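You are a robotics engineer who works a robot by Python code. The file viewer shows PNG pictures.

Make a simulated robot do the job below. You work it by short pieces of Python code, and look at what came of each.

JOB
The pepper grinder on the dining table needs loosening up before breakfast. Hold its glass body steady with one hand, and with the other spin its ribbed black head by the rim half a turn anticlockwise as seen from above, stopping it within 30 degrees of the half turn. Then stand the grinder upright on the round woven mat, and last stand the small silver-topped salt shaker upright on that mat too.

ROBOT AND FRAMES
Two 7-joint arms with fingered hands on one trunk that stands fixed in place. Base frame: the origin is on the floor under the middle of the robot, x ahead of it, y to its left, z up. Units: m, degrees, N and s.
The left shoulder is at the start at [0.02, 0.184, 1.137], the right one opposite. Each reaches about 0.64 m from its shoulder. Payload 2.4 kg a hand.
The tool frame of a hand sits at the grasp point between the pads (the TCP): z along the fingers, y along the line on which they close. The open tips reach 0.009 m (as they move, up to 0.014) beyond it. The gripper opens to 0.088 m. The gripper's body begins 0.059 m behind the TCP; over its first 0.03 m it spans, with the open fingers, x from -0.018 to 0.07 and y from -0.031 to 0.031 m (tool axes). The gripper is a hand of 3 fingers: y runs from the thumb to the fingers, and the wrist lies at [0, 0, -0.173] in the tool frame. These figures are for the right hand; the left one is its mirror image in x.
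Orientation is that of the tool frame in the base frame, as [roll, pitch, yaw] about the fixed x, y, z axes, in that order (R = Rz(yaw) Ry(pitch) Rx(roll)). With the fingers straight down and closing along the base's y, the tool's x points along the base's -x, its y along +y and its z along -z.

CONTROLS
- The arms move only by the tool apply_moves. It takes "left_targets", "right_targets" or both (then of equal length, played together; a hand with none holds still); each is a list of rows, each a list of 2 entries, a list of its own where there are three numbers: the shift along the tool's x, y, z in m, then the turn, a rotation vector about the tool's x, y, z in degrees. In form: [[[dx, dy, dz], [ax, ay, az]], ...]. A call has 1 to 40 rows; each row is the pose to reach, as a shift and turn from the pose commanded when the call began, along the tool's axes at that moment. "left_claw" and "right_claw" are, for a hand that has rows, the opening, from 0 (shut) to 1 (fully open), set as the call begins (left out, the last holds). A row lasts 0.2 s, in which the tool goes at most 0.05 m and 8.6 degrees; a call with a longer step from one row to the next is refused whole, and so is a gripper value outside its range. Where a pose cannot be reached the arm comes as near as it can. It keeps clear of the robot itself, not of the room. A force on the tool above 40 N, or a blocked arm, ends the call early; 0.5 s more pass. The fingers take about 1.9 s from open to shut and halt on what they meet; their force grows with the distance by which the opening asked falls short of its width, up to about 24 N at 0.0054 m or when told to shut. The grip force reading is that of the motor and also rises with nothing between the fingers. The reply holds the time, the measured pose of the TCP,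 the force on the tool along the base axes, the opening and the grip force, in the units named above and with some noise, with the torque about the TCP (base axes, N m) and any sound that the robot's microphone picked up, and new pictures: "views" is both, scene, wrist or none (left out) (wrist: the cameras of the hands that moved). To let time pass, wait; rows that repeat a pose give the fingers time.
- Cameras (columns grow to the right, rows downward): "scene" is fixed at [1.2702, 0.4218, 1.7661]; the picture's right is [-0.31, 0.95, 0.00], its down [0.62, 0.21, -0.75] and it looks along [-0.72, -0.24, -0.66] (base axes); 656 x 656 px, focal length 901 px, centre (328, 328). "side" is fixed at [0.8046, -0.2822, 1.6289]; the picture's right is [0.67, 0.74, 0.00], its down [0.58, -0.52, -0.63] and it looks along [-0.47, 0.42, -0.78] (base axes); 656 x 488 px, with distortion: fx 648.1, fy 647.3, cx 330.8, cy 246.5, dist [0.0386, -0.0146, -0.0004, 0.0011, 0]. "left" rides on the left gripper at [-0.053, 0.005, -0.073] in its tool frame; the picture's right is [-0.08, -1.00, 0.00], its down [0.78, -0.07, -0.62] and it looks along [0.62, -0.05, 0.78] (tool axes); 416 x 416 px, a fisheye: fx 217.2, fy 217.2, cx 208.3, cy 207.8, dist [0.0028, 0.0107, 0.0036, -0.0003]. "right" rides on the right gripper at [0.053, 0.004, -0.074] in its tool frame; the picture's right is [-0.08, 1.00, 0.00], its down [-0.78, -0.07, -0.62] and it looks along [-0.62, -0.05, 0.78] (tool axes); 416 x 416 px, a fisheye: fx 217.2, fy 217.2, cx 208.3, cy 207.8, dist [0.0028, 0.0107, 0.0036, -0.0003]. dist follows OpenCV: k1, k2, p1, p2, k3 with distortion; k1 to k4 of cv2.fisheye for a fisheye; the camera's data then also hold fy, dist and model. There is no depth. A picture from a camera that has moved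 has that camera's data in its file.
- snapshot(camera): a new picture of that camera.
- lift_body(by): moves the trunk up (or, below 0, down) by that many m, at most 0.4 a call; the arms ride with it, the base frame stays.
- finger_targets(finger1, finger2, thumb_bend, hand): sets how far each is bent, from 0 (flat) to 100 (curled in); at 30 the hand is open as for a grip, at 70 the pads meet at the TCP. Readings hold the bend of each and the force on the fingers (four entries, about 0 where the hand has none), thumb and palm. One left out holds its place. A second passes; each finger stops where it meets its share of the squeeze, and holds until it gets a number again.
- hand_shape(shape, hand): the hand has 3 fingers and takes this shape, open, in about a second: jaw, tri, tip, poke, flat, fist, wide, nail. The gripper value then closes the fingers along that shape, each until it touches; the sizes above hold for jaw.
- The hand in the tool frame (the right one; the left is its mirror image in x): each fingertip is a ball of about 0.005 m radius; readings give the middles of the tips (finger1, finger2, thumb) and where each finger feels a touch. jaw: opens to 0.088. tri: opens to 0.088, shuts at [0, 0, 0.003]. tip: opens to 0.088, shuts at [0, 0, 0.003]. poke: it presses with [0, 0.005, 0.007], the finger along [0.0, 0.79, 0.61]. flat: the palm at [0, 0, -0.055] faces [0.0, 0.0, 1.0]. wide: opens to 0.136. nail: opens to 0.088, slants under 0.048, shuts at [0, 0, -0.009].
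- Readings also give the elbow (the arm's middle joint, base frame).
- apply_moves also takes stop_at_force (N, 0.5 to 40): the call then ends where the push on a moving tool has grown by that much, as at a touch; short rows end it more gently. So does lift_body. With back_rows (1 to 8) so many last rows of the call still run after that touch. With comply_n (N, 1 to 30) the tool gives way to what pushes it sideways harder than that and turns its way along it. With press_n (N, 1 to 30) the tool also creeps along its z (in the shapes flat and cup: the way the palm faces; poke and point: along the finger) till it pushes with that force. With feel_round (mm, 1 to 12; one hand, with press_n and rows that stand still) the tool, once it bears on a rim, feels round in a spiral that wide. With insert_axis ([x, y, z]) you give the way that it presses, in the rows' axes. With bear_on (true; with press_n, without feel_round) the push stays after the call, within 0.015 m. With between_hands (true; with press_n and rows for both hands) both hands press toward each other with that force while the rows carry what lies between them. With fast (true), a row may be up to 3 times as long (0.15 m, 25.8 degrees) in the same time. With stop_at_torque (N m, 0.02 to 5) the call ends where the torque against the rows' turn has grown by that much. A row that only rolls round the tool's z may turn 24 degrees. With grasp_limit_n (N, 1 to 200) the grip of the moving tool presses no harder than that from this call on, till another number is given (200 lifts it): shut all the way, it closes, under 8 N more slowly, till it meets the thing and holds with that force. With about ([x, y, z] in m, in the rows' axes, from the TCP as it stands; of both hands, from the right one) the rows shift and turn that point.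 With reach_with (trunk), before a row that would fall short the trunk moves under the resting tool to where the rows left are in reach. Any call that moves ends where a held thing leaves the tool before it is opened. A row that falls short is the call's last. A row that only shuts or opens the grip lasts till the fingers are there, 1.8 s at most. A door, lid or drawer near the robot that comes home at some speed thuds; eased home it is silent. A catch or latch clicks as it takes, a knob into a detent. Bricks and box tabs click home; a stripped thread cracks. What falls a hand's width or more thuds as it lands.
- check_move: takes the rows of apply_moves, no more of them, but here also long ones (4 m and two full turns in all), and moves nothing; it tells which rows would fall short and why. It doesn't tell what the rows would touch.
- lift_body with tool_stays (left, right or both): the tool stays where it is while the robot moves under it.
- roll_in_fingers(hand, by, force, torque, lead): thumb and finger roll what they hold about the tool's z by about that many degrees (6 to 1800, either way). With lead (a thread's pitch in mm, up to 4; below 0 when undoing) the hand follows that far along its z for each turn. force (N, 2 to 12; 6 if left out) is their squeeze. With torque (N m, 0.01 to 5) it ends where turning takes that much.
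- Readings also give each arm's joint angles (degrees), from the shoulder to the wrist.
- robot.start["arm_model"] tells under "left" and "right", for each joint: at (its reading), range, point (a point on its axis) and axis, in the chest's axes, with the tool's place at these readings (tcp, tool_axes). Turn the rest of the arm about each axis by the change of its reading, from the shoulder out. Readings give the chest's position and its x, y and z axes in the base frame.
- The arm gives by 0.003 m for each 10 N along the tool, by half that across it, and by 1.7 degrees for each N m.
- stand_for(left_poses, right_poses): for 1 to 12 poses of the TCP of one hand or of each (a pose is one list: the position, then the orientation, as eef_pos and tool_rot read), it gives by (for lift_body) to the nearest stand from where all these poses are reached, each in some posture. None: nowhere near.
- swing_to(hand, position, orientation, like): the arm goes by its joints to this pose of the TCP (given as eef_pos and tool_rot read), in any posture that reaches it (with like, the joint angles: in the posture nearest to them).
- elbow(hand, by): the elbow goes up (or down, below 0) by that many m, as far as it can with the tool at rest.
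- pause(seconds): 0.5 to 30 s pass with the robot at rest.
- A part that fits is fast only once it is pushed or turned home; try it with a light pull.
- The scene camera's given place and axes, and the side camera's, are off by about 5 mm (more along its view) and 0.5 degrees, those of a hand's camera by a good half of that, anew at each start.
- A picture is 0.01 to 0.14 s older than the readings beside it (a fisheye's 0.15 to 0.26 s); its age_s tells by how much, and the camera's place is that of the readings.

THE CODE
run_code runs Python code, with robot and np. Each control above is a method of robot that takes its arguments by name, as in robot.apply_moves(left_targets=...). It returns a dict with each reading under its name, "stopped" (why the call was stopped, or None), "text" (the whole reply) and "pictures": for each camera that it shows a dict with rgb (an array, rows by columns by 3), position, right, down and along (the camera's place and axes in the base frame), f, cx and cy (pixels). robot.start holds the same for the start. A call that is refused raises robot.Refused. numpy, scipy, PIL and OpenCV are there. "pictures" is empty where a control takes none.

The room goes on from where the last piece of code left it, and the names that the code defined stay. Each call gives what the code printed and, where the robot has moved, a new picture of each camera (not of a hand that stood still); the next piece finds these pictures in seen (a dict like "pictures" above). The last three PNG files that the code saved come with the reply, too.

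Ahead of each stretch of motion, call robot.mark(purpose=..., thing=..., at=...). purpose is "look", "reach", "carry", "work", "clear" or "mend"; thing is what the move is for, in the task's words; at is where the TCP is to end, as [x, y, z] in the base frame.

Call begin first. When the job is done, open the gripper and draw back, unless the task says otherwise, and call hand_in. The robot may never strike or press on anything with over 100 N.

Request:
begin()

```text
The code runs in /workdir/runs/start0.
t: 0.0
left_eef_pos: [0.3455, 0.2156, 1.1404]
left_tool_rot: [-179.9, 0.0, 180.0]
left_ft_force: [0.0, -0.5, 0.4]
left_wrist_torque: [0.05, 0.01, -0.01]
left_gripper_width: 0.0879
left_grip_force: 0.0
left_shape: jaw
left_bend: [30.0, 30.0, 30.0]
left_finger forces: [0.1, 0.1, 0.1, 0.0, 0.1, 0.0]
left_fingertips: [[-0.0084, 0.049, 0.0032], [0.0074, 0.0492, 0.0028], [-0.0002, -0.0497, 0.0028]]
left_joint angles: [158.5, -6.0, -14.4, 86.6, 11.1, -74.1, 75.5]
left_elbow: [0.1297, 0.1655, 1.3502]
right_eef_pos: [0.3544, -0.1153, 1.0977]
right_tool_rot: [-180.0, -0.1, -180.0]
right_ft_force: [-0.4, 0.1, 0.0]
right_wrist_torque: [-0.03, -0.01, 0.01]
right_gripper_width: 0.0879
right_grip_force: 0.0
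right_shape: jaw
right_bend: [30.0, 30.0, 30.0]
right_finger forces: [0.0, 0.0, 0.0, 0.0, 0.1, 0.1]
right_fingertips: [[0.0078, 0.0487, 0.0046], [-0.0083, 0.0483, 0.0041], [0.0002, -0.0504, 0.0037]]
right_joint angles: [151.3, 4.8, 21.8, 88.2, -15.5, -67.0, -66.5]
right_elbow: [0.1568, -0.1926, 1.3349]
trunk travel left (down, up): [-0.35, 0.48]
chest position: [0.0003, -0.0005, 1.1372]
chest axes: [[1.0, 0.0, -0.0002], [0.0, 1.0, 0.0], [0.0002, 0.0, 1.0]]
at 0 s; pictures: scene, right, left, side
```

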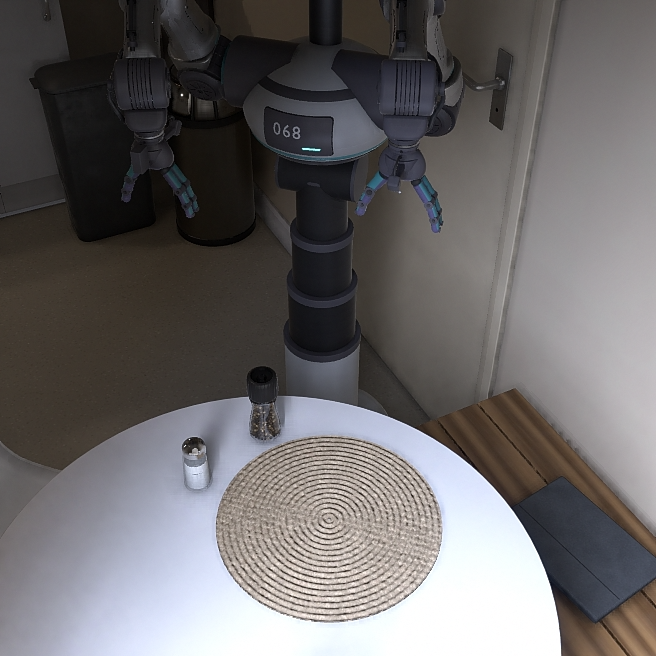

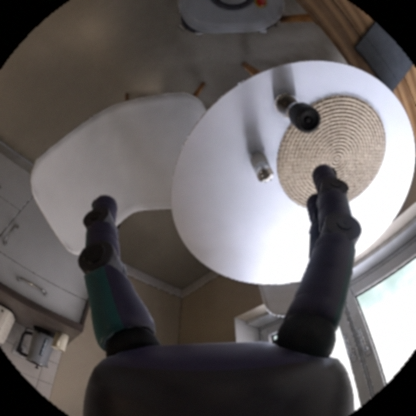

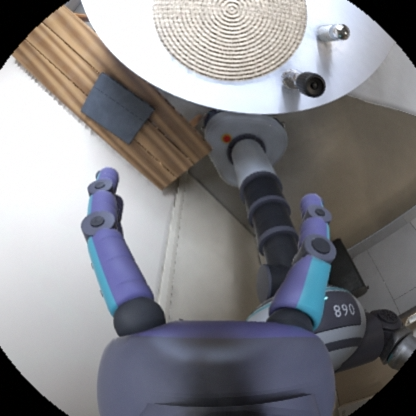

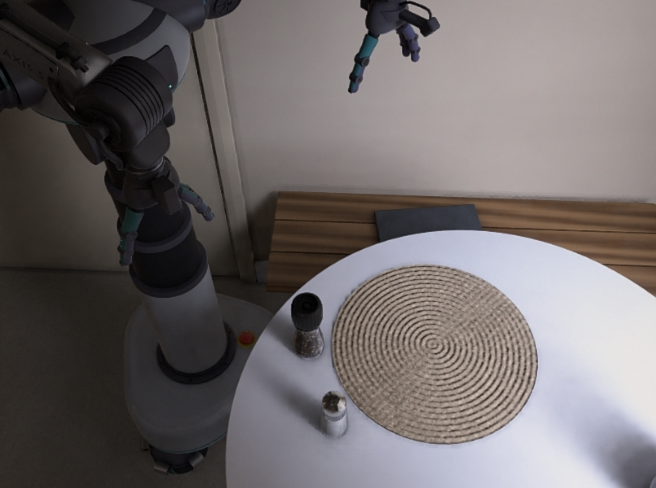

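```python
import numpy as np, cv2
from PIL import Image
S=robot.start
print(S.keys())
for k,p in S['pictures'].items():
    print(k,{a:(b if a!='rgb' else b.shape) for a,b in p.items()})
print(S['arm_model'])
def crop(p,box,sc,name,gamma=1.0):
    im=p['rgb'][box[1]:box[3],box[0]:box[2]]
    im=(255*(im/255.)**gamma).astype(np.uint8)
    im=cv2.resize(im,None,fx=sc,fy=sc,interpolation=cv2.INTER_CUBIC)
    Image.fromarray(im).save(name)
crop(S['pictures']['scene'],(170,355,300,500),7,'a.png',0.7)
crop(S['pictures']['side'],(270,280,380,450),6,'b.png',0.7)
```

```text
dict_keys(['stopped', 'text', 't', 'left_eef_pos', 'left_tool_rot', 'left_ft_force', 'left_wrist_torque', 'left_gripper_width', 'left_grip_force', 'left_shape', 'left_bend', 'left_finger forces', 'left_fingertips', 'left_joint angles', 'left_elbow', 'right_eef_pos', 'right_tool_rot', 'right_ft_force', 'right_wrist_torque', 'right_gripper_width', 'right_grip_force', 'right_shape', 'right_bend', 'right_finger forces', 'right_fingertips', 'right_joint angles', 'right_elbow', 'trunk travel left (down, up)', 'chest position', 'chest axes', 'pictures', 'arm_model'])
scene {'position': array([1.2702, 0.4218, 1.7661]), 'right': array([-0.3138,  0.9495,  0.    ]), 'down': array([ 0.6247,  0.2065, -0.7531]), 'along': array([-0.7151, -0.2364, -0.6579]), 'f': 901.2, 'cx': 328.0, 'cy': 328.0, 'age_s': 0.03, 'rgb': (656, 656, 3)}
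right {'position': array([ 0.301 , -0.111 ,  1.1722]), 'right': array([0.0848, 0.9964, 0.0017]), 'down': array([ 0.7803, -0.0674,  0.6217]), 'along': array([ 0.6196, -0.0514, -0.7832]), 'f': 217.2, 'cx': 208.3, 'cy': 207.8, 'fy': 217.2, 'dist': array([ 0.0028,  0.0107,  0.0036, -0.0003]), 'model': 'fisheye', 'age_s': 0.219, 'rgb': (416, 416, 3)}
left {'position': array([0.3972, 0.2218, 1.2133]), 'right': array([ 0.0864, -0.9962, -0.0022]), 'down': array([-0.7808, -0.069 ,  0.6209]), 'along': array([-0.6187, -0.0519, -0.7839]), 'f': 217.2, 'cx': 208.3, 'cy': 207.8, 'fy': 217.2, 'dist': array([ 0.0028,  0.0107,  0.0036, -0.0003]), 'model': 'fisheye', 'age_s': 0.186, 'rgb': (416, 416, 3)}
side {'position': array([ 0.8046, -0.2822,  1.6289]), 'right': array([0.6689, 0.7434, 0.    ]), 'down': array([ 0.5796, -0.5215, -0.6262]), 'along': array([-0.4655,  0.4189, -0.7797]), 'f': 648.1, 'cx': 330.8, 'cy': 246.5, 'fy': 647.3, 'dist': array([ 0.0386, -0.0146, -0.0004,  0.0011,  0.    ]), 'model': 'radial', 'age_s': 0.028, 'rgb': (488, 656, 3)}
{'left': {'at': [158.54, -5.96, -14.4, 86.59, 11.06, -74.06, 75.5], 'range': [[-66.0, 170.0], [-23.0, 147.0], [-147.0, 147.0], [2.0, 144.0], [-164.0, 164.0], [-115.0, 115.0], [-172.0, 172.0]], 'point': [[0.0197, 0.1232, 0.0002], [0.0197, 0.1843, 0.0002], [0.0458, 0.1769, 0.0667], [0.1306, 0.166, 0.213], [0.2045, 0.1799, 0.2184], [0.3442, 0.216, 0.1771], [0.3442, 0.216, 0.1221]], 'axis': [[0.0, -1.0, 0.0], [-0.9307, 0.0, 0.3657], [-0.3637, 0.1038, -0.9257], [-0.1947, 0.9634, 0.1845], [-0.931, -0.2407, 0.2745], [0.2503, -0.9682, 0.0], [-0.0002, -0.0001, 1.0]], 'slides': [False, False, False, False, False, False, False], 'tcp': [0.3443, 0.216, 0.0041], 'tool_axes': [[-1.0, 0.0002, -0.0002], [0.0002, 1.0, 0.0001], [0.0002, 0.0001, -1.0]]}, 'right':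 {'at': [151.33, 4.78, 21.75, 88.23, -15.49, -66.96, -66.53], 'range': [[-66.0, 170.0], [-23.0, 147.0], [-147.0, 147.0], [2.0, 144.0], [-164.0, 164.0], [-115.0, 115.0], [-172.0, 172.0]], 'point': [[0.0197, -0.1232, 0.0002], [0.0197, -0.1843, 0.0002], [0.054, -0.1903, 0.063], [0.1558, -0.1946, 0.1984], [0.2273, -0.1712, 0.194], [0.354, -0.1161, 0.1353], [0.354, -0.1161, 0.0803]], 'axis': [[0.0, -1.0, 0.0], [0.8775, 0.0, -0.4796], [0.4779, -0.0833, 0.8744], [-0.288, 0.9256, 0.2456], [0.8442, 0.3665, -0.3911], [0.3983, -0.9173, 0.0001], [0.0003, 0.0, -1.0]], 'slides': [False, False, False, False, False, False, False], 'tcp': [0.3541, -0.1161, -0.0378], 'tool_axes': [[-1.0, -0.0001, -0.0003], [-0.0001, 1.0, 0.0], [0.0003, 0.0, -1.0]]}}
at 0 s; pictures: a.png, b.png
```

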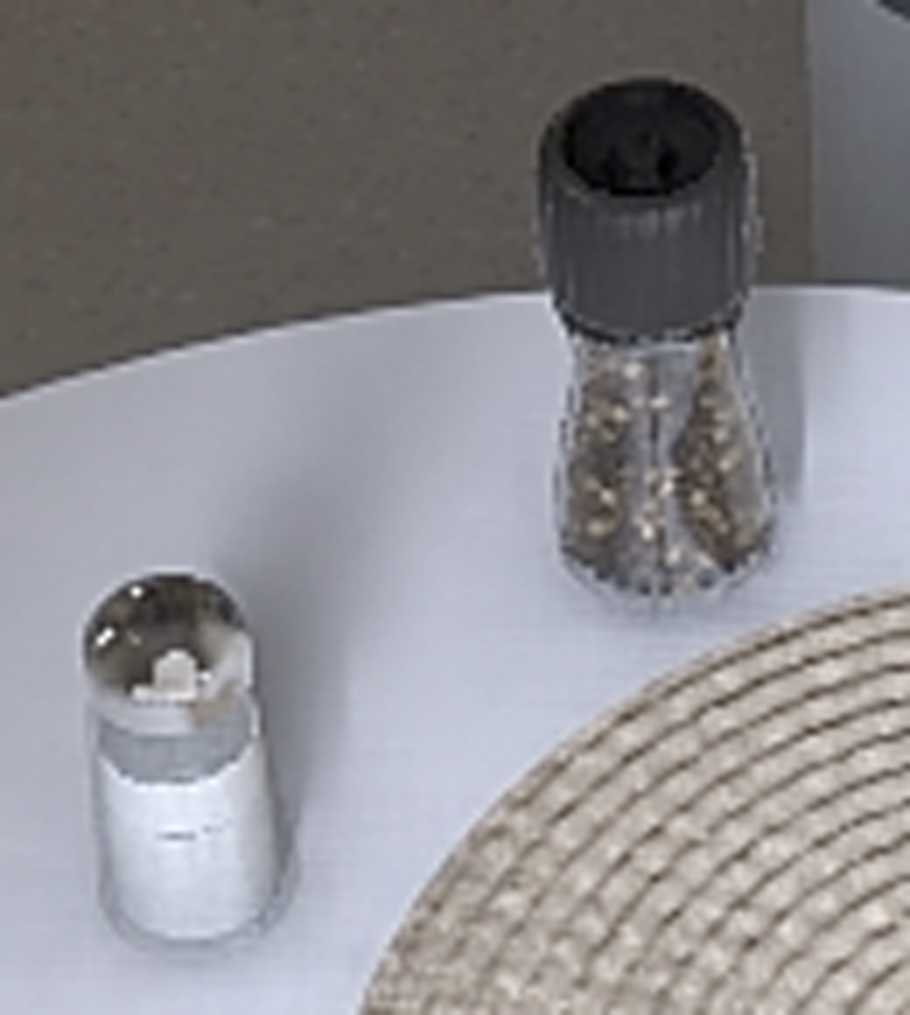

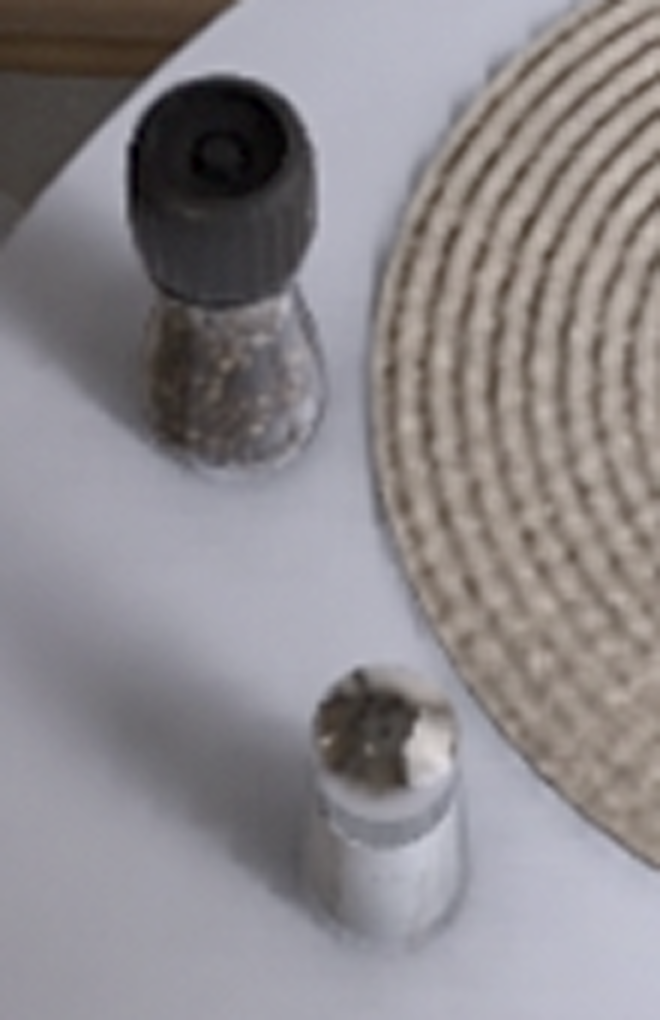

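```python
from scipy.spatial.transform import Rotation as Ro
from scipy.optimize import least_squares
def Kd(p):
    return np.array([[p['f'],0,p['cx']],[0,p.get('fy',p['f']),p['cy']],[0,0,1.]])
def Rc(p): return np.array([p['right'],p['down'],p['along']])
def ray(p,uv):
    uv=np.array(uv,float).reshape(1,1,2)
    if p.get('model')=='fisheye': n=cv2.fisheye.undistortPoints(uv,Kd(p),np.array(p['dist']))[0,0]
    elif 'dist' in p: n=cv2.undistortPoints(uv,Kd(p),np.array(p['dist']))[0,0]
    else: n=(uv[0,0]-[p['cx'],p['cy']])/p['f']
    d=Rc(p).T@np.array([n[0],n[1],1.]); return np.array(p['position']),d/np.linalg.norm(d)
def proj(p,X):
    X=np.atleast_2d(np.array(X,float)); c=(X-p['position'])@Rc(p).T
    if p.get('model')=='fisheye':
        r=np.hypot(c[:,0],c[:,1]); th=np.arctan2(r,c[:,2]); k=p['dist']
        td=th*(1+k[0]*th**2+k[1]*th**4+k[2]*th**6+k[3]*th**8)
        return np.c_[p['f']*td*c[:,0]/r+p['cx'],p['fy']*td*c[:,1]/r+p['cy']]
    return cv2.projectPoints(c,np.zeros(3),np.zeros(3),Kd(p),np.array(p.get('dist',np.zeros(5))))[0][:,0]
def tri(obs):
    A=np.zeros((3,3));b=np.zeros(3)
    for p,uv in obs:
        o,d=ray(p,uv);M=np.eye(3)-np.outer(d,d);A+=M;b+=M@o
    X=np.linalg.solve(A,b)
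    return X.round(4),[ (proj(p,X)[0]-uv).round(1) for p,uv in obs]
def onz(p,uv,z):
    o,d=ray(p,uv);return o+d*(z-o[2])/d[2]
P=S['pictures'];sc=P['scene'];sd=P['side'];pr=P['right'];pl=P['left']
def a2(x,y): return (170+(x+.5)/7-.5,355+(y+.5)/7-.5)
def b2(x,y): return (270+(x+.5)/6-.5,280+(y+.5)/6-.5)
print('mat centre',tri([(sc,(328.5,518.5)),(sd,(433,344.5))]))
print('mat centre',tri([(sc,(328.5,518.5)),(sd,(433,344.5)),(pl,(231.5,8))]))
print('head top',tri([(sc,a2(640,140)),(sd,b2(212,142))]))
print('head top',tri([(sc,a2(640,140)),(sd,b2(212,142)),(pr,(308,120)),(pl,(314,86))]))
print('gr base',tri([(sc,a2(668,535)),(sd,b2(236,410))]))
print('salt top',tri([(sc,a2(167,630)),(sd,b2(385,725))]))
print('salt base',tri([(sc,a2(198,885)),(sd,b2(388,885))]))
crop(pr,(240,80,340,200),8,'a.png',0.7)
crop(pl,(270,10,370,110),8,'b.png',0.7)
crop(sc,(200,420,460,640),4,'c.png',1)
```

```text
mat centre (array([0.5306, 0.1811, 0.737 ]), [array([ 2. , -2.6]), array([0.7, 2.8])])
mat centre (array([0.5243, 0.1842, 0.7273]), [array([ 5.5, -1.3]), array([-1.7,  2.2]), array([ 1.8, -1.4])])
head top (array([0.3994, 0.0342, 0.8529]), [array([ 2. , -2.9]), array([0.8, 3.5])])
head top (array([0.3927, 0.0376, 0.8466]), [array([ 6.1, -2.3]), array([-0.3,  1.6]), array([-2.4, -0.5]), array([ 2. , -2.1])])
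gr base (array([0.4022, 0.0346, 0.7323]), [array([ 1.4, -1.8]), array([0.5, 2.2])])
salt top (array([ 0.5224, -0.0217,  0.8108]), [array([ 2.1, -2.4]), array([0.7, 3.2])])
salt base (array([ 0.5247, -0.0228,  0.7318]), [array([ 1.5, -1.7]), array([0.5, 2.2])])
at 0 s; pictures: a.png, b.png, c.png
```

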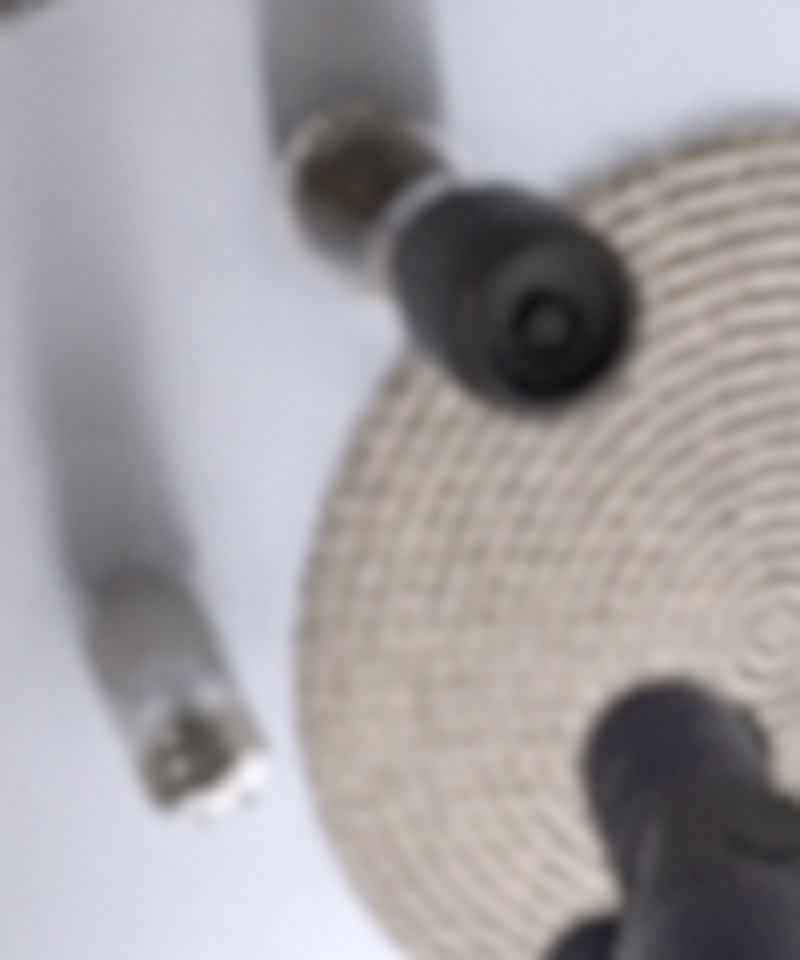

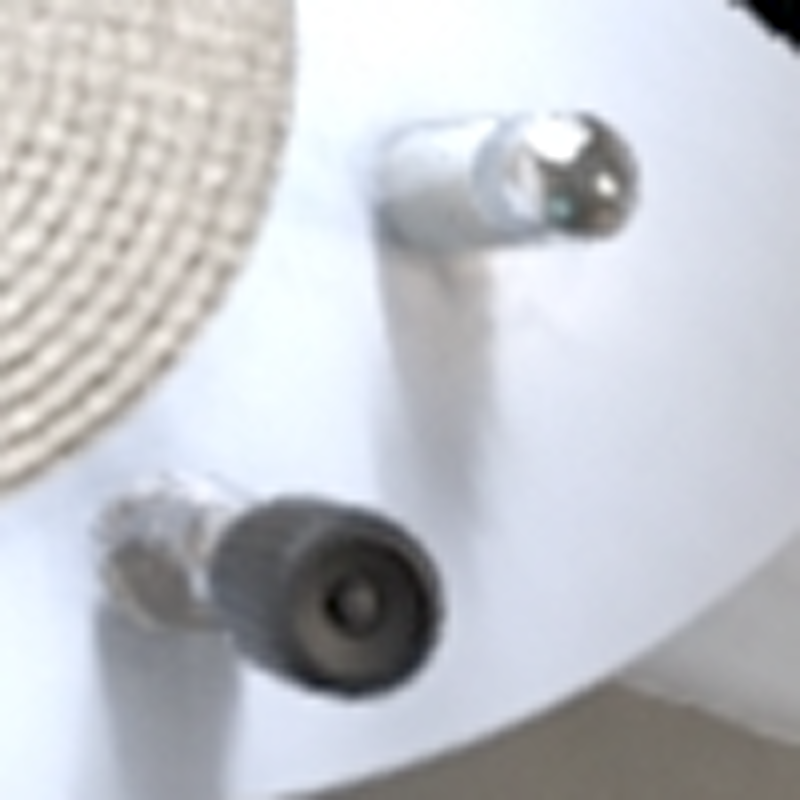

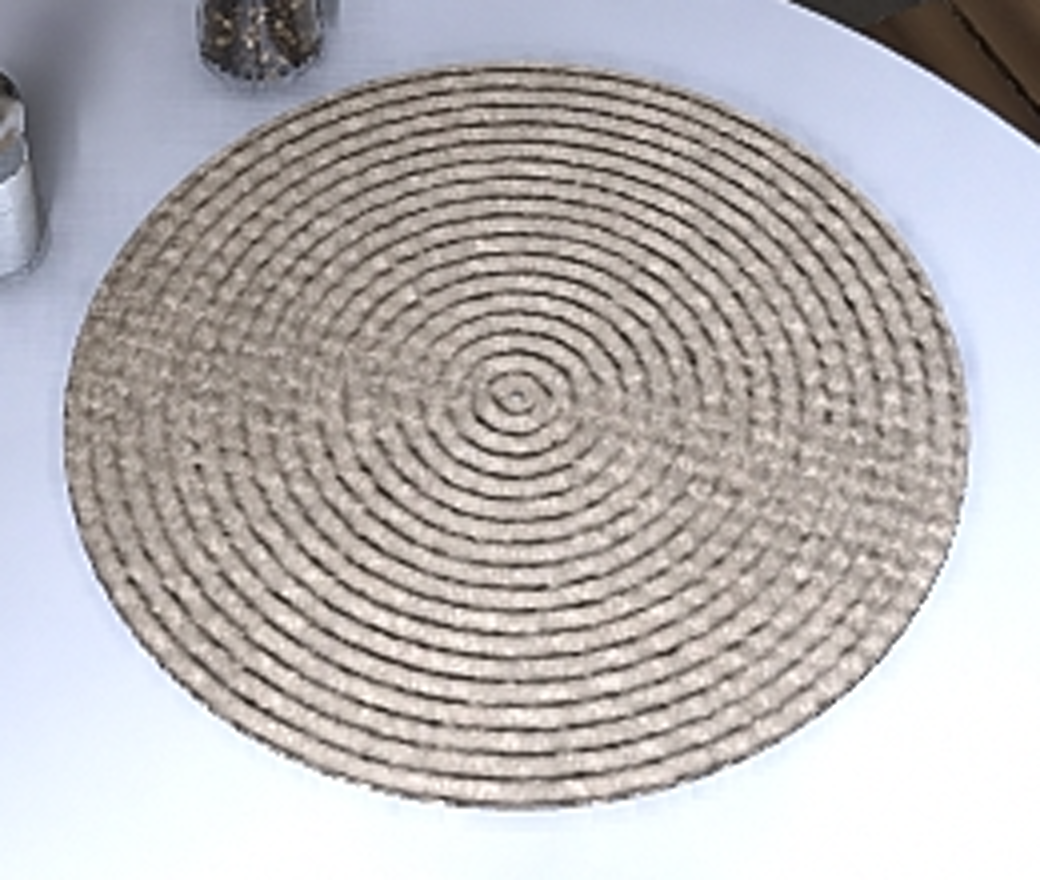

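```python
def pose(r,h):
    return np.array(r[h+'_eef_pos']),Ro.from_euler('xyz',r[h+'_tool_rot'],degrees=True).as_matrix()
def tips(r,h):
    p,R=pose(r,h);return p+np.array(r[h+'_fingertips'])@R.T
def view(p,box,scl,pts=None,gamma=0.7,lines=None):
    im=p['rgb'][box[1]:box[3],box[0]:box[2]]
    im=(255*(im/255.)**gamma).astype(np.uint8)
    im=cv2.resize(im,None,fx=scl,fy=scl,interpolation=cv2.INTER_CUBIC)
    if pts is not None:
        for u in proj(p,pts):
            q=((u-box[:2]+.5)*scl-.5).round().astype(int)
            cv2.circle(im,(int(q[0]),int(q[1])),2,(255,0,0),-1)
    if lines is not None:
        for L in lines:
            q=((proj(p,L)-box[:2]+.5)*scl-.5).round().astype(np.int32)
            cv2.polylines(im,[q],False,(0,255,0),1)
    return im
def save(ims,name):
    H=max(i.shape[0] for i in ims)
    Image.fromarray(np.hstack([np.pad(i,((0,H-i.shape[0]),(0,0),(0,0))) for i in ims])).save(name)
T=np.vstack([tips(S,'left'),tips(S,'right')])
print(proj(sc,T),proj(sd,T))
save([view(sc,(110,150,210,240),7,T,.5),view(sc,(350,160,450,250),7,T,.5)],'a.png')
save([view(sd,(110,180,220,280),7,T,.5),view(sd,(335,15,435,105),7,T,.5)],'b.png')
save([view(pr,(70,150,370,260),4,T[3:],.5)],'c.png')
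```

```text
[[440.64248572 221.1266422 ]
 [443.68774137 214.00654684]
 [365.41755843 203.24844484]
 [199.39810553 201.54343648]
 [194.09221119 207.49761898]
 [130.86795579 191.37979186]] [[413.98979036  57.99547064]
 [405.10440078  52.15001583]
 [352.51207341  87.56803065]
 [199.39768326 208.39908528]
 [207.46803207 216.37947931]
 [124.28966103 259.10674529]]
at 0 s; pictures: a.png, b.png, c.png
```

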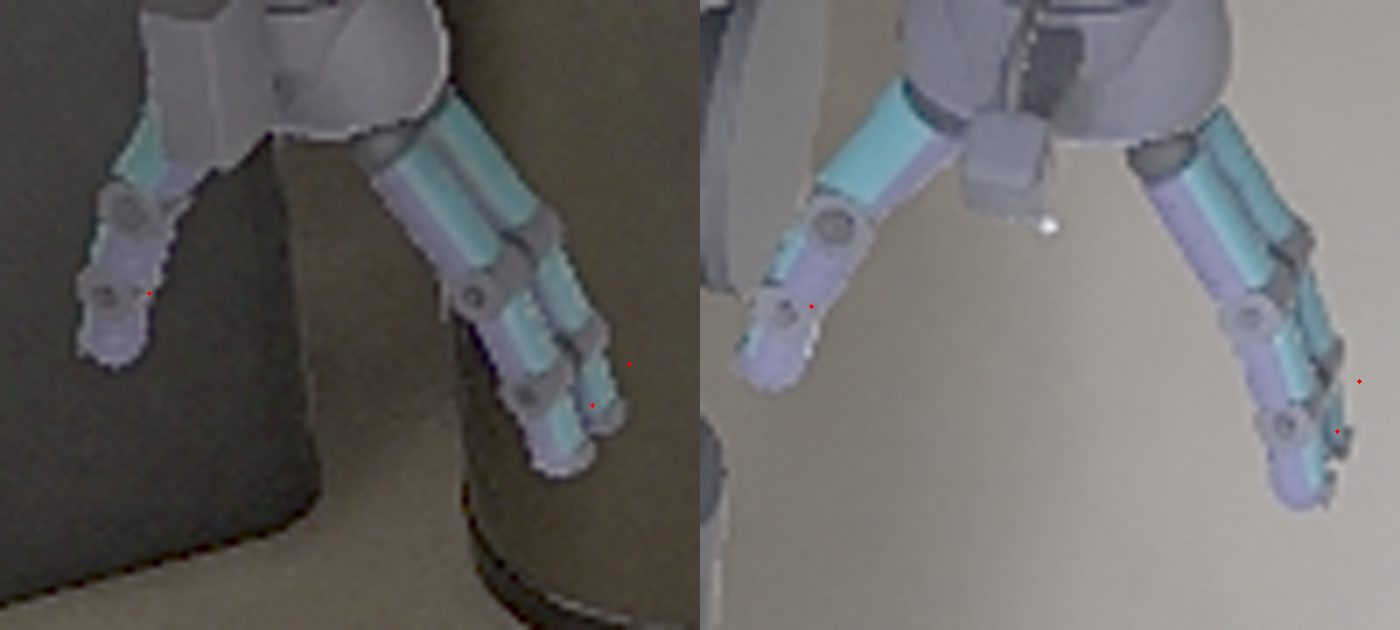

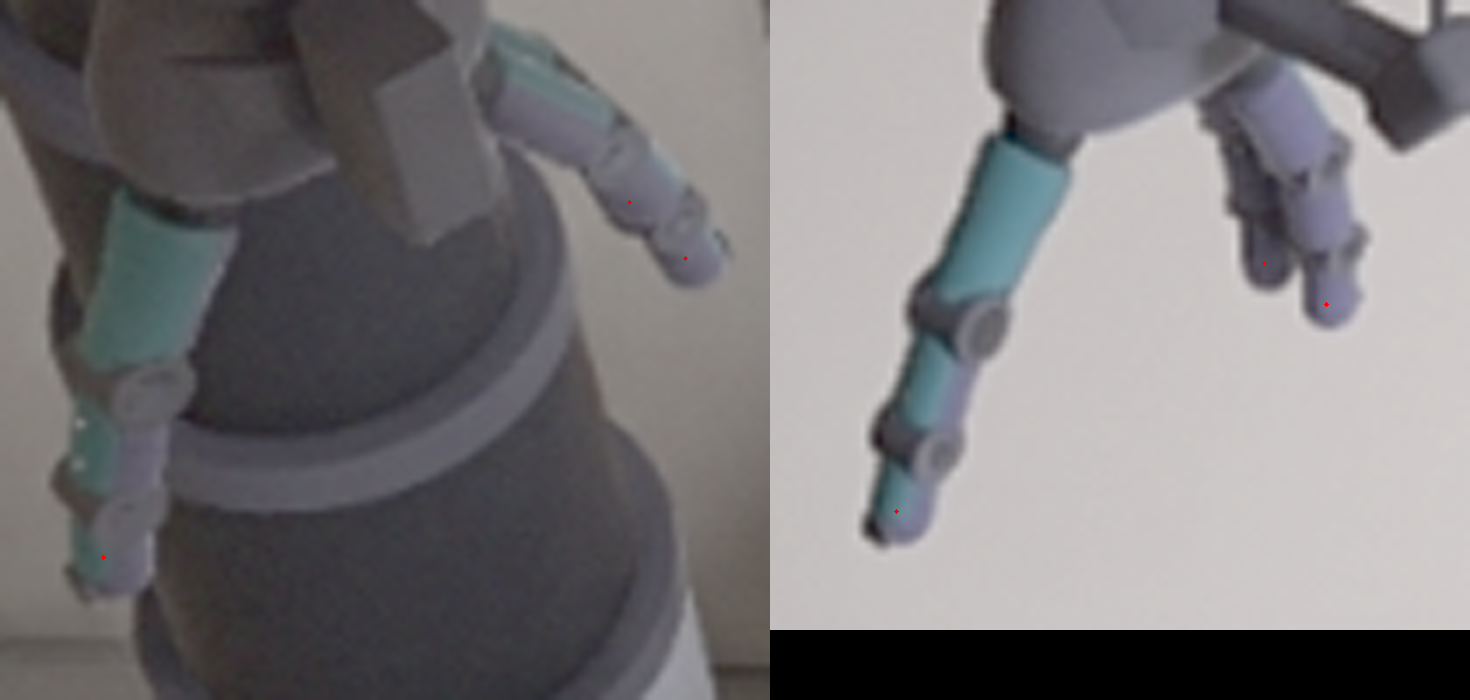

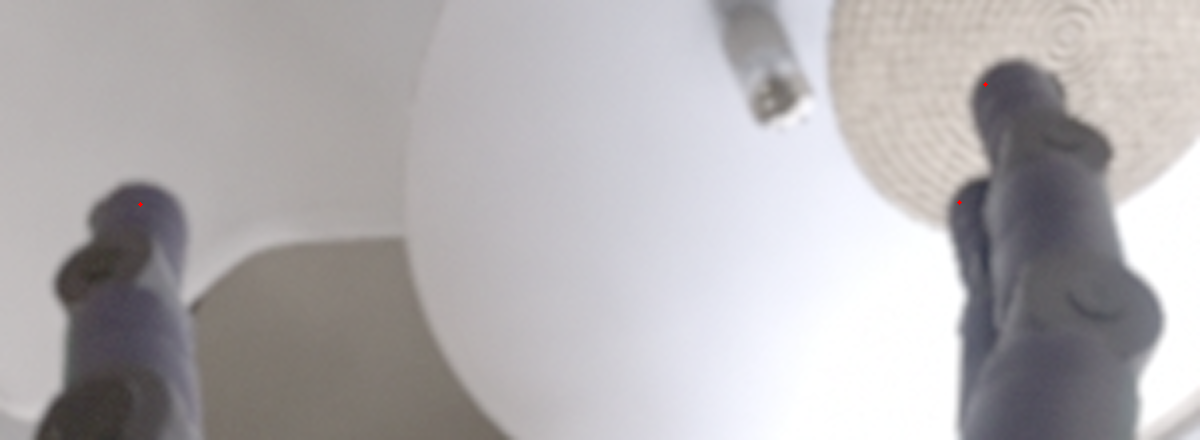

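```python
from scipy.ndimage import map_coordinates, gaussian_filter
def adj(p,v):
    q=dict(p);R=Ro.from_rotvec(np.radians(v[3:6])).as_matrix()
    q['position']=np.array(p['position'])+v[:3]
    for k in('right','down','along'): q[k]=R@np.array(p[k])
    return q
def circ(c,r,z,n=72,a0=0,a1=360):
    a=np.radians(np.linspace(a0,a1,n+1));return np.c_[c[0]+r*np.cos(a),c[1]+r*np.sin(a),np.full(n+1,z)]
TL=tips(S,'left');TR=tips(S,'right')
fixed=[('scene',TR[2],(126.0,197.4)),('scene',TR[1],(189.6,213.1)),('scene',TR[0],(194.9,207.4)),('scene',TL[2],(359.6,210.7)),('scene',TL[0],(435.0,227.9)),
('side',TR[2],(125.3,260.3)),('side',TR[1],(208.6,216.7)),('side',TL[2],(353.4,88.1)),('side',TL[0],(414.6,57.7)),('side',TL[1],(405.7,52.4))]
free={'mat':[('scene',(329.0,518.9)),('side',(433,344.5)),('right',(336.3,159.6)),('left',(231.5,8))],
'knob':[('side',b2(218,152)),('right',(240+547/8-.44,80+325/8-.44)),('left',(270+358/8-.44,10+600/8-.44))],
'top':[('scene',a2(640,140)),('side',b2(212,138)),('right',(240+552/8-.44,80+318/8-.44)),('left',(270+362/8-.44,10+607/8-.44))],
'salt':[('scene',a2(167,650)),('side',b2(386,735)),('right',(240+203/8-.44,80+760/8-.44)),('left',(270+575/8-.44,10+177/8-.44))]}
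cams=['scene','side','right','left'];names=list(free)
def res(x):
    C={c:adj(P[c],x[6*i:6*i+6]) for i,c in enumerate(cams)};r=[]
    for i,c in enumerate(cams):
        s=1 if i<2 else .6
        r+=list(x[6*i:6*i+3]/(.005*s))+list(x[6*i+3:6*i+6]/(.4*s))
    for c,X,uv in fixed: r+=list((proj(C[c],X)[0]-uv)/1.0)
    for j,n in enumerate(names):
        for c,uv in free[n]: r+=list((proj(C[c],x[24+3*j:27+3*j])[0]-uv)/.6)
    return np.array(r)
x0=np.r_[np.zeros(24),np.concatenate([tri([(P[c],uv) for c,uv in free[n]])[0] for n in names])]
o=least_squares(res,x0,x_scale='jac');x=o.x
print(x[:24].reshape(4,6).round(4));print(dict(zip(names,x[24:].reshape(-1,3).round(4))));print(o.fun.round(1))
print(np.sqrt(np.diag(np.linalg.inv(o.jac.T@o.jac)))[24:].round(4))
ADJ={c:x[6*i:6*i+6] for i,c in enumerate(cams)}
C={c:adj(P[c],ADJ[c]) for c in cams}
zt=x[26]
for uv in [(216,525),(442,525),(330,436),(330,622)]: 
    X=onz(C['scene'],uv,zt);print(X.round(3),np.linalg.norm(X[:2]-x[24:26]))
E=np.array([onz(C['scene'],uv,zt-.003) for uv in [(0,538),(100,443),(200,402),(280,395),(400,421),(500,494),(560,640)]]+[onz(C['side'],uv,zt-.003) for uv in [(226,450),(270,322),(460,230),(650,293)]])
f=least_squares(lambda v:np.linalg.norm(E[:,:2]-v[:2],axis=1)-v[2],[.7,0,.4]);print(f.x,f.fun.round(3))
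```

```text
[[ 4.000e-04  1.000e-03  3.900e-03  2.009e-01  3.463e-01 -1.521e-01]
 [-2.000e-04  1.000e-04 -1.300e-03 -6.060e-02  1.806e-01 -4.100e-02]
 [ 8.000e-04 -1.900e-03 -1.500e-03 -5.990e-02  6.060e-02 -5.120e-02]
 [ 1.500e-03 -1.900e-03  3.300e-03 -1.487e-01 -1.348e-01  8.210e-02]]
{'mat': array([0.5227, 0.1847, 0.7341]), 'knob': array([0.3932, 0.0373, 0.8493]), 'top': array([0.3914, 0.0371, 0.8523]), 'salt': array([ 0.5158, -0.0197,  0.8052])}
[ 0.1  0.2  0.8  0.5  0.9 -0.4 -0.   0.  -0.3 -0.2  0.5 -0.1  0.3 -0.6
 -0.5 -0.2  0.3 -0.2  0.5 -0.6  1.1 -0.6 -0.6  0.3  0.  -0.2 -0.5  0.4
 -0.5  0.2  0.4 -0.8 -0.2  0.1 -0.  -0.3 -0.1  0.4 -0.  -0.3  0.2  0.4
  0.2 -0.1 -0.4  0.4 -0.2 -0.5  0.3 -0.1  0.1 -0.1  0.1 -0.1 -0.2  0.1
 -0.1  0.1  0.8 -0.2  0.   0.7 -0.   0.6  0.2  0.8  0.1 -0.1 -0.1 -0.2
 -0.3 -0.7  0.3 -1.1]
[0.0015 0.0012 0.0023 0.0015 0.0011 0.002  0.0014 0.0009 0.0018 0.0014
 0.001  0.002 ]
[0.582 0.038 0.734] 0.15844945109891104
[0.482 0.339 0.734] 0.1591337194582582
[0.372 0.137 0.734] 0.157636218835966
[0.675 0.236 0.734] 0.16091436437763287
[0.67707421 0.14291703 0.38250017] [-0.001  0.     0.003  0.001  0.     0.    -0.    -0.    -0.002 -0.001
  0.001]
at 0 s; pictures: none, as the robot has not moved
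```

```python
G=np.array([0.3917,0.0371]);ZT=0.731
prof=[(0.0,.023),(.012,.025),(.04,.021),(.065,.017),(.08,.021),(.115,.022),(.122,.019)]
L=[circ(G,r,ZT+h) for h,r in prof]
SS=np.array([0.5158,-0.0197])
L2=[circ(SS,r,ZT+h) for h,r in [(0,.02),(.06,.0175),(.072,.017),(.085,.003)]]
save([view(C['scene'],(235,358,290,450),10,None,.7,L),view(C['side'],(282,285,335,370),11,None,.7,L)],'a.png')
save([view(C['scene'],(235,358,290,450),10,None,.7),view(C['side'],(282,285,335,370),11,None,.7)],'b.png')
save([view(C['scene'],(172,428,222,498),11,None,.7,L2),view(C['side'],(310,382,360,445),12,None,.7,L2)],'c.png')
```

```text
at 0 s; pictures: a.png, b.png, c.png
```

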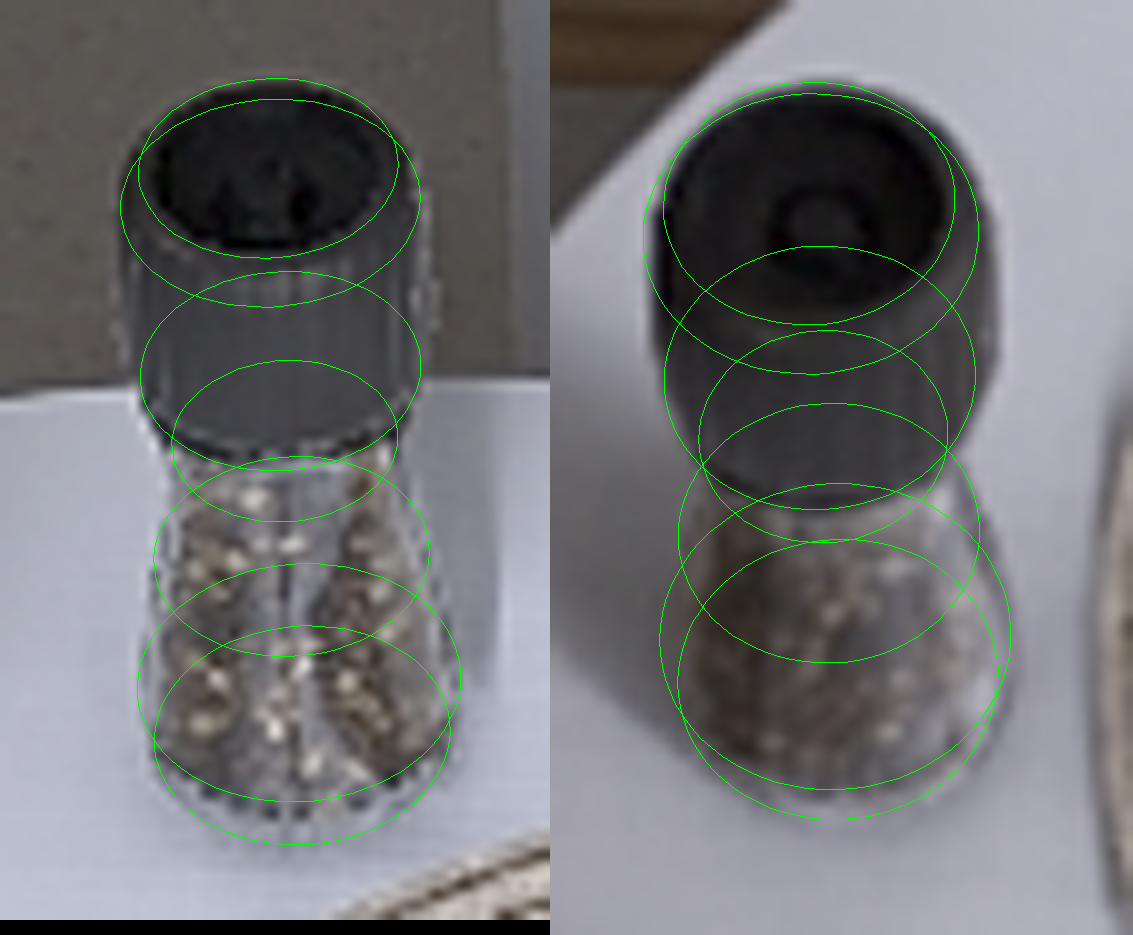

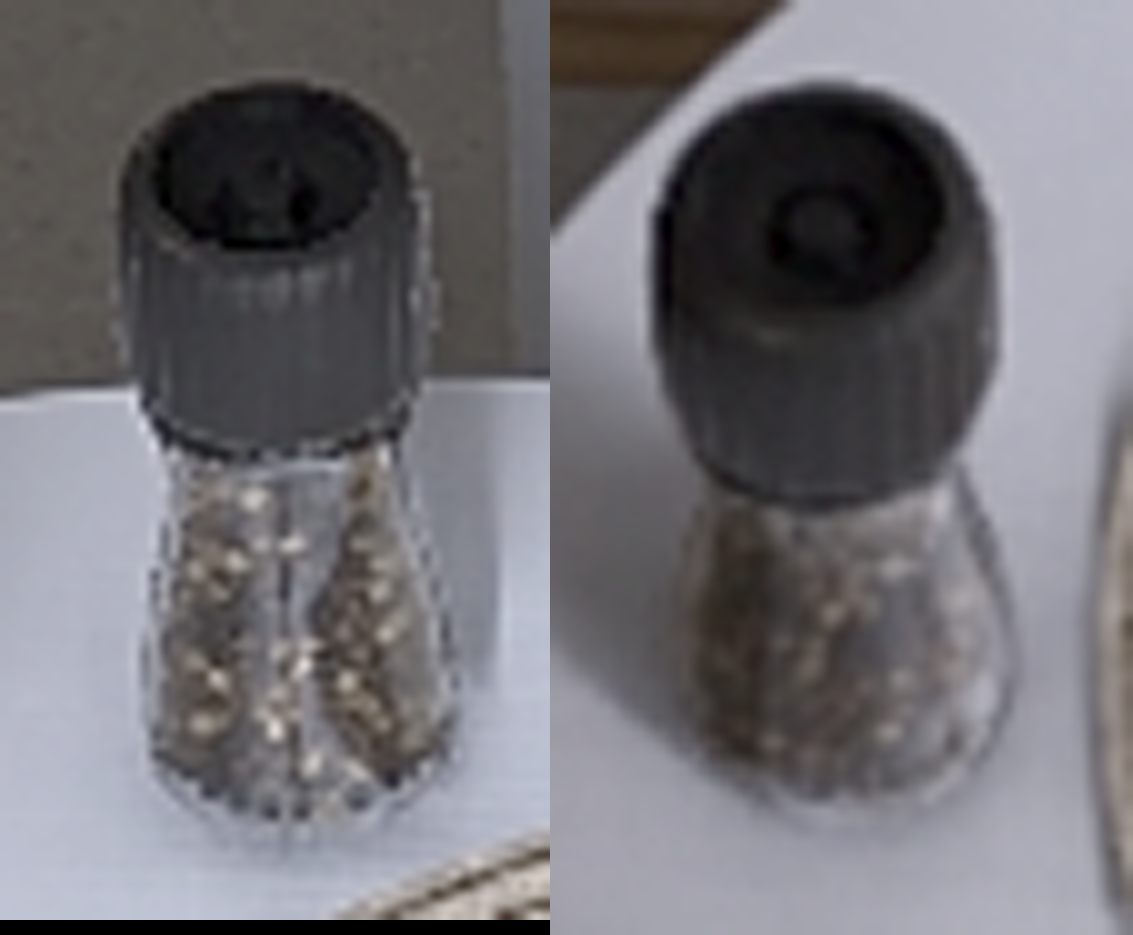

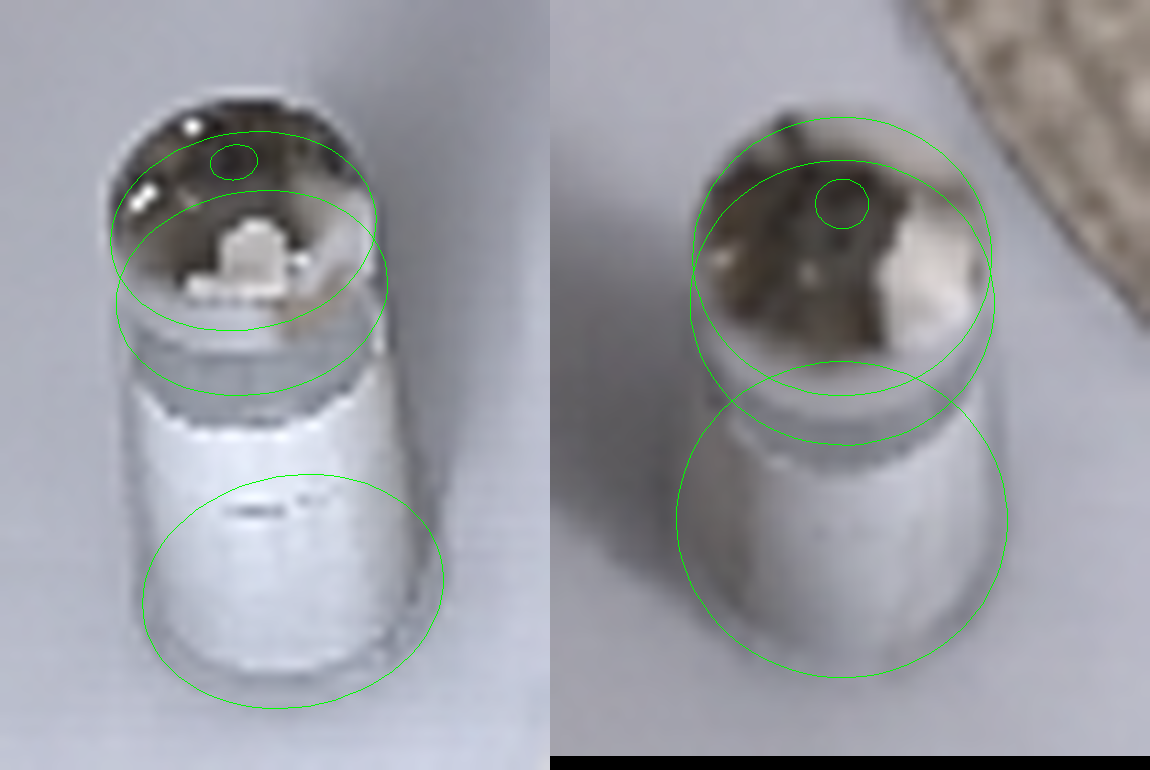

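```python
G=np.array([0.3924,0.0378]);MAT=np.array([0.5227,0.1847])
def Rz(a): return Ro.from_euler('z',a,degrees=True).as_matrix()
def Rside(head,pitch,xup):
    h,p=np.radians([head,pitch]);z=np.array([np.cos(h)*np.cos(p),np.sin(h)*np.cos(p),-np.sin(p)])
    up=np.array([np.cos(h)*np.sin(p),np.sin(h)*np.sin(p),np.cos(p)]);x=up if xup else -up
    return np.c_[x,np.cross(z,x),z]
RD=np.diag([-1.,1,-1])
def eul(R): return Ro.from_matrix(R).as_euler('xyz',degrees=True).round(2).tolist()
def p6(p,R): return list(map(float,p))+eul(R)
RL=Rside(-50,8,False);pLg=np.r_[G,ZT+.048]
pRg=np.r_[G,ZT+.108]
GP=np.array([0.48,0.215]);SP=np.array([0.48,0.105])
RS=Rside(22,45,False)
print(robot.stand_for(left_poses=[p6(pLg,RL),p6(pLg-.08*RL[:,2],RL),p6(np.r_[GP,ZT+.051],RL)],
 right_poses=[p6(pRg,Rz(-80)@RD),p6(pRg+[0,0,.06],Rz(-80)@RD),p6(pRg,Rz(100)@RD),p6(np.r_[SS,ZT+.05],RS),p6(np.r_[SP,ZT+.053],RS)])['text'])
AM=S['arm_model']
def fk(h,q,cz):
    m=AM[h];R=np.eye(3);t=np.zeros(3);pts=[]
    for i in range(7):
        a=np.array(m['axis'][i]);a=a/np.linalg.norm(a);c=np.array(m['point'][i]);pts.append(R@c+t)
        Ri=Ro.from_rotvec(a*np.radians(q[i]-m['at'][i])).as_matrix();t=t+R@(c-Ri@c);R=R@Ri
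    o=np.array([0,0,cz]);return R@np.array(m['tcp'])+t+o,R@np.array(m['tool_axes']).T,np.array(pts)+o
def ik(h,p,R,q0,cz):
    lo,hi=np.array(AM[h]['range']).T
    def f(q):
        a,B,_=fk(h,q,cz);return np.r_[(a-p)*1000,np.degrees(Ro.from_matrix(B@R.T).as_rotvec())*3,(q-q0)*.02]
    o=least_squares(f,np.clip(q0,lo+.1,hi-.1),bounds=(lo,hi));return o.x,np.linalg.norm(o.fun[:6])
from scipy.spatial.transform import Slerp
def sim(h,q,path,cz):
    for p,R in path: q,e=ik(h,p,R,q,cz)
    print(h,q.round(0),round(e,1),'elbow',fk(h,q,cz)[2][3].round(3));return q
def lin(a,b,n):
    s=Slerp([0,1],Ro.from_matrix([a[1],b[1]]));return [(a[0]+(b[0]-a[0])*t,s(t).as_matrix()) for t in np.linspace(0,1,n+1)[1:]]
cz=1.0;dz=np.array([0,0,cz-1.137])
l0=pose(S,'left');r0=pose(S,'right')
q=sim('left',np.array(S['left_joint angles']),lin((l0[0]+dz,l0[1]),(pLg-.08*RL[:,2],RL),15),cz)
q=sim('left',q,lin((pLg-.08*RL[:,2],RL),(pLg,RL),5),cz)
q=sim('left',q,lin((pLg,RL),(np.r_[GP,ZT+.051],RL),8),cz)
q=sim('right',np.array(S['right_joint angles']),lin((r0[0]+dz,r0[1]),(pRg,Rz(-80)@RD),15),cz)
q=sim('right',q,[(pRg,Rz(a)@RD) for a in range(-70,101,10)],cz)
q=sim('right',q,lin((pRg,Rz(100)@RD),(np.r_[SS,ZT+.05],RS),15),cz)
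q=sim('right',q,lin((np.r_[SS,ZT+.05],RS),(np.r_[SP,ZT+.053],RS),15),cz)
save([view(C['scene'],(350,0,480,240),4,None,.5),view(C['side'],(20,20,230,280),4,None,.5)],'a.png')
```

```text
by: None
left [ 89.  54.  39. 117. -81.  42.  62.] 0.0 elbow [0.172 0.369 0.977]
left [ 84.  37.  47. 103. -70.  42.  62.] 0.0 elbow [0.219 0.313 0.961]
left [  86.   38.   30.   55. -110.   60.  126.] 0.0 elbow [0.214 0.321 0.963]
right [119. -23.  24.  54. -11. -64.  26.] 0.0 elbow [ 0.22  -0.081  1.086]
right [ 110.  -11.   52.   54.  -47.  -72. -139.] 0.0 elbow [ 0.242 -0.117  1.064]
right [109. -15.   8.  67. -33.   4. -63.] 0.0 elbow [ 0.245 -0.119  1.052]
right [ 104.  -23.   29.   60.   71.   21. -172.] 9.5 elbow [ 0.234 -0.079  1.03 ]
at 0 s; pictures: scene, side, a.png
```

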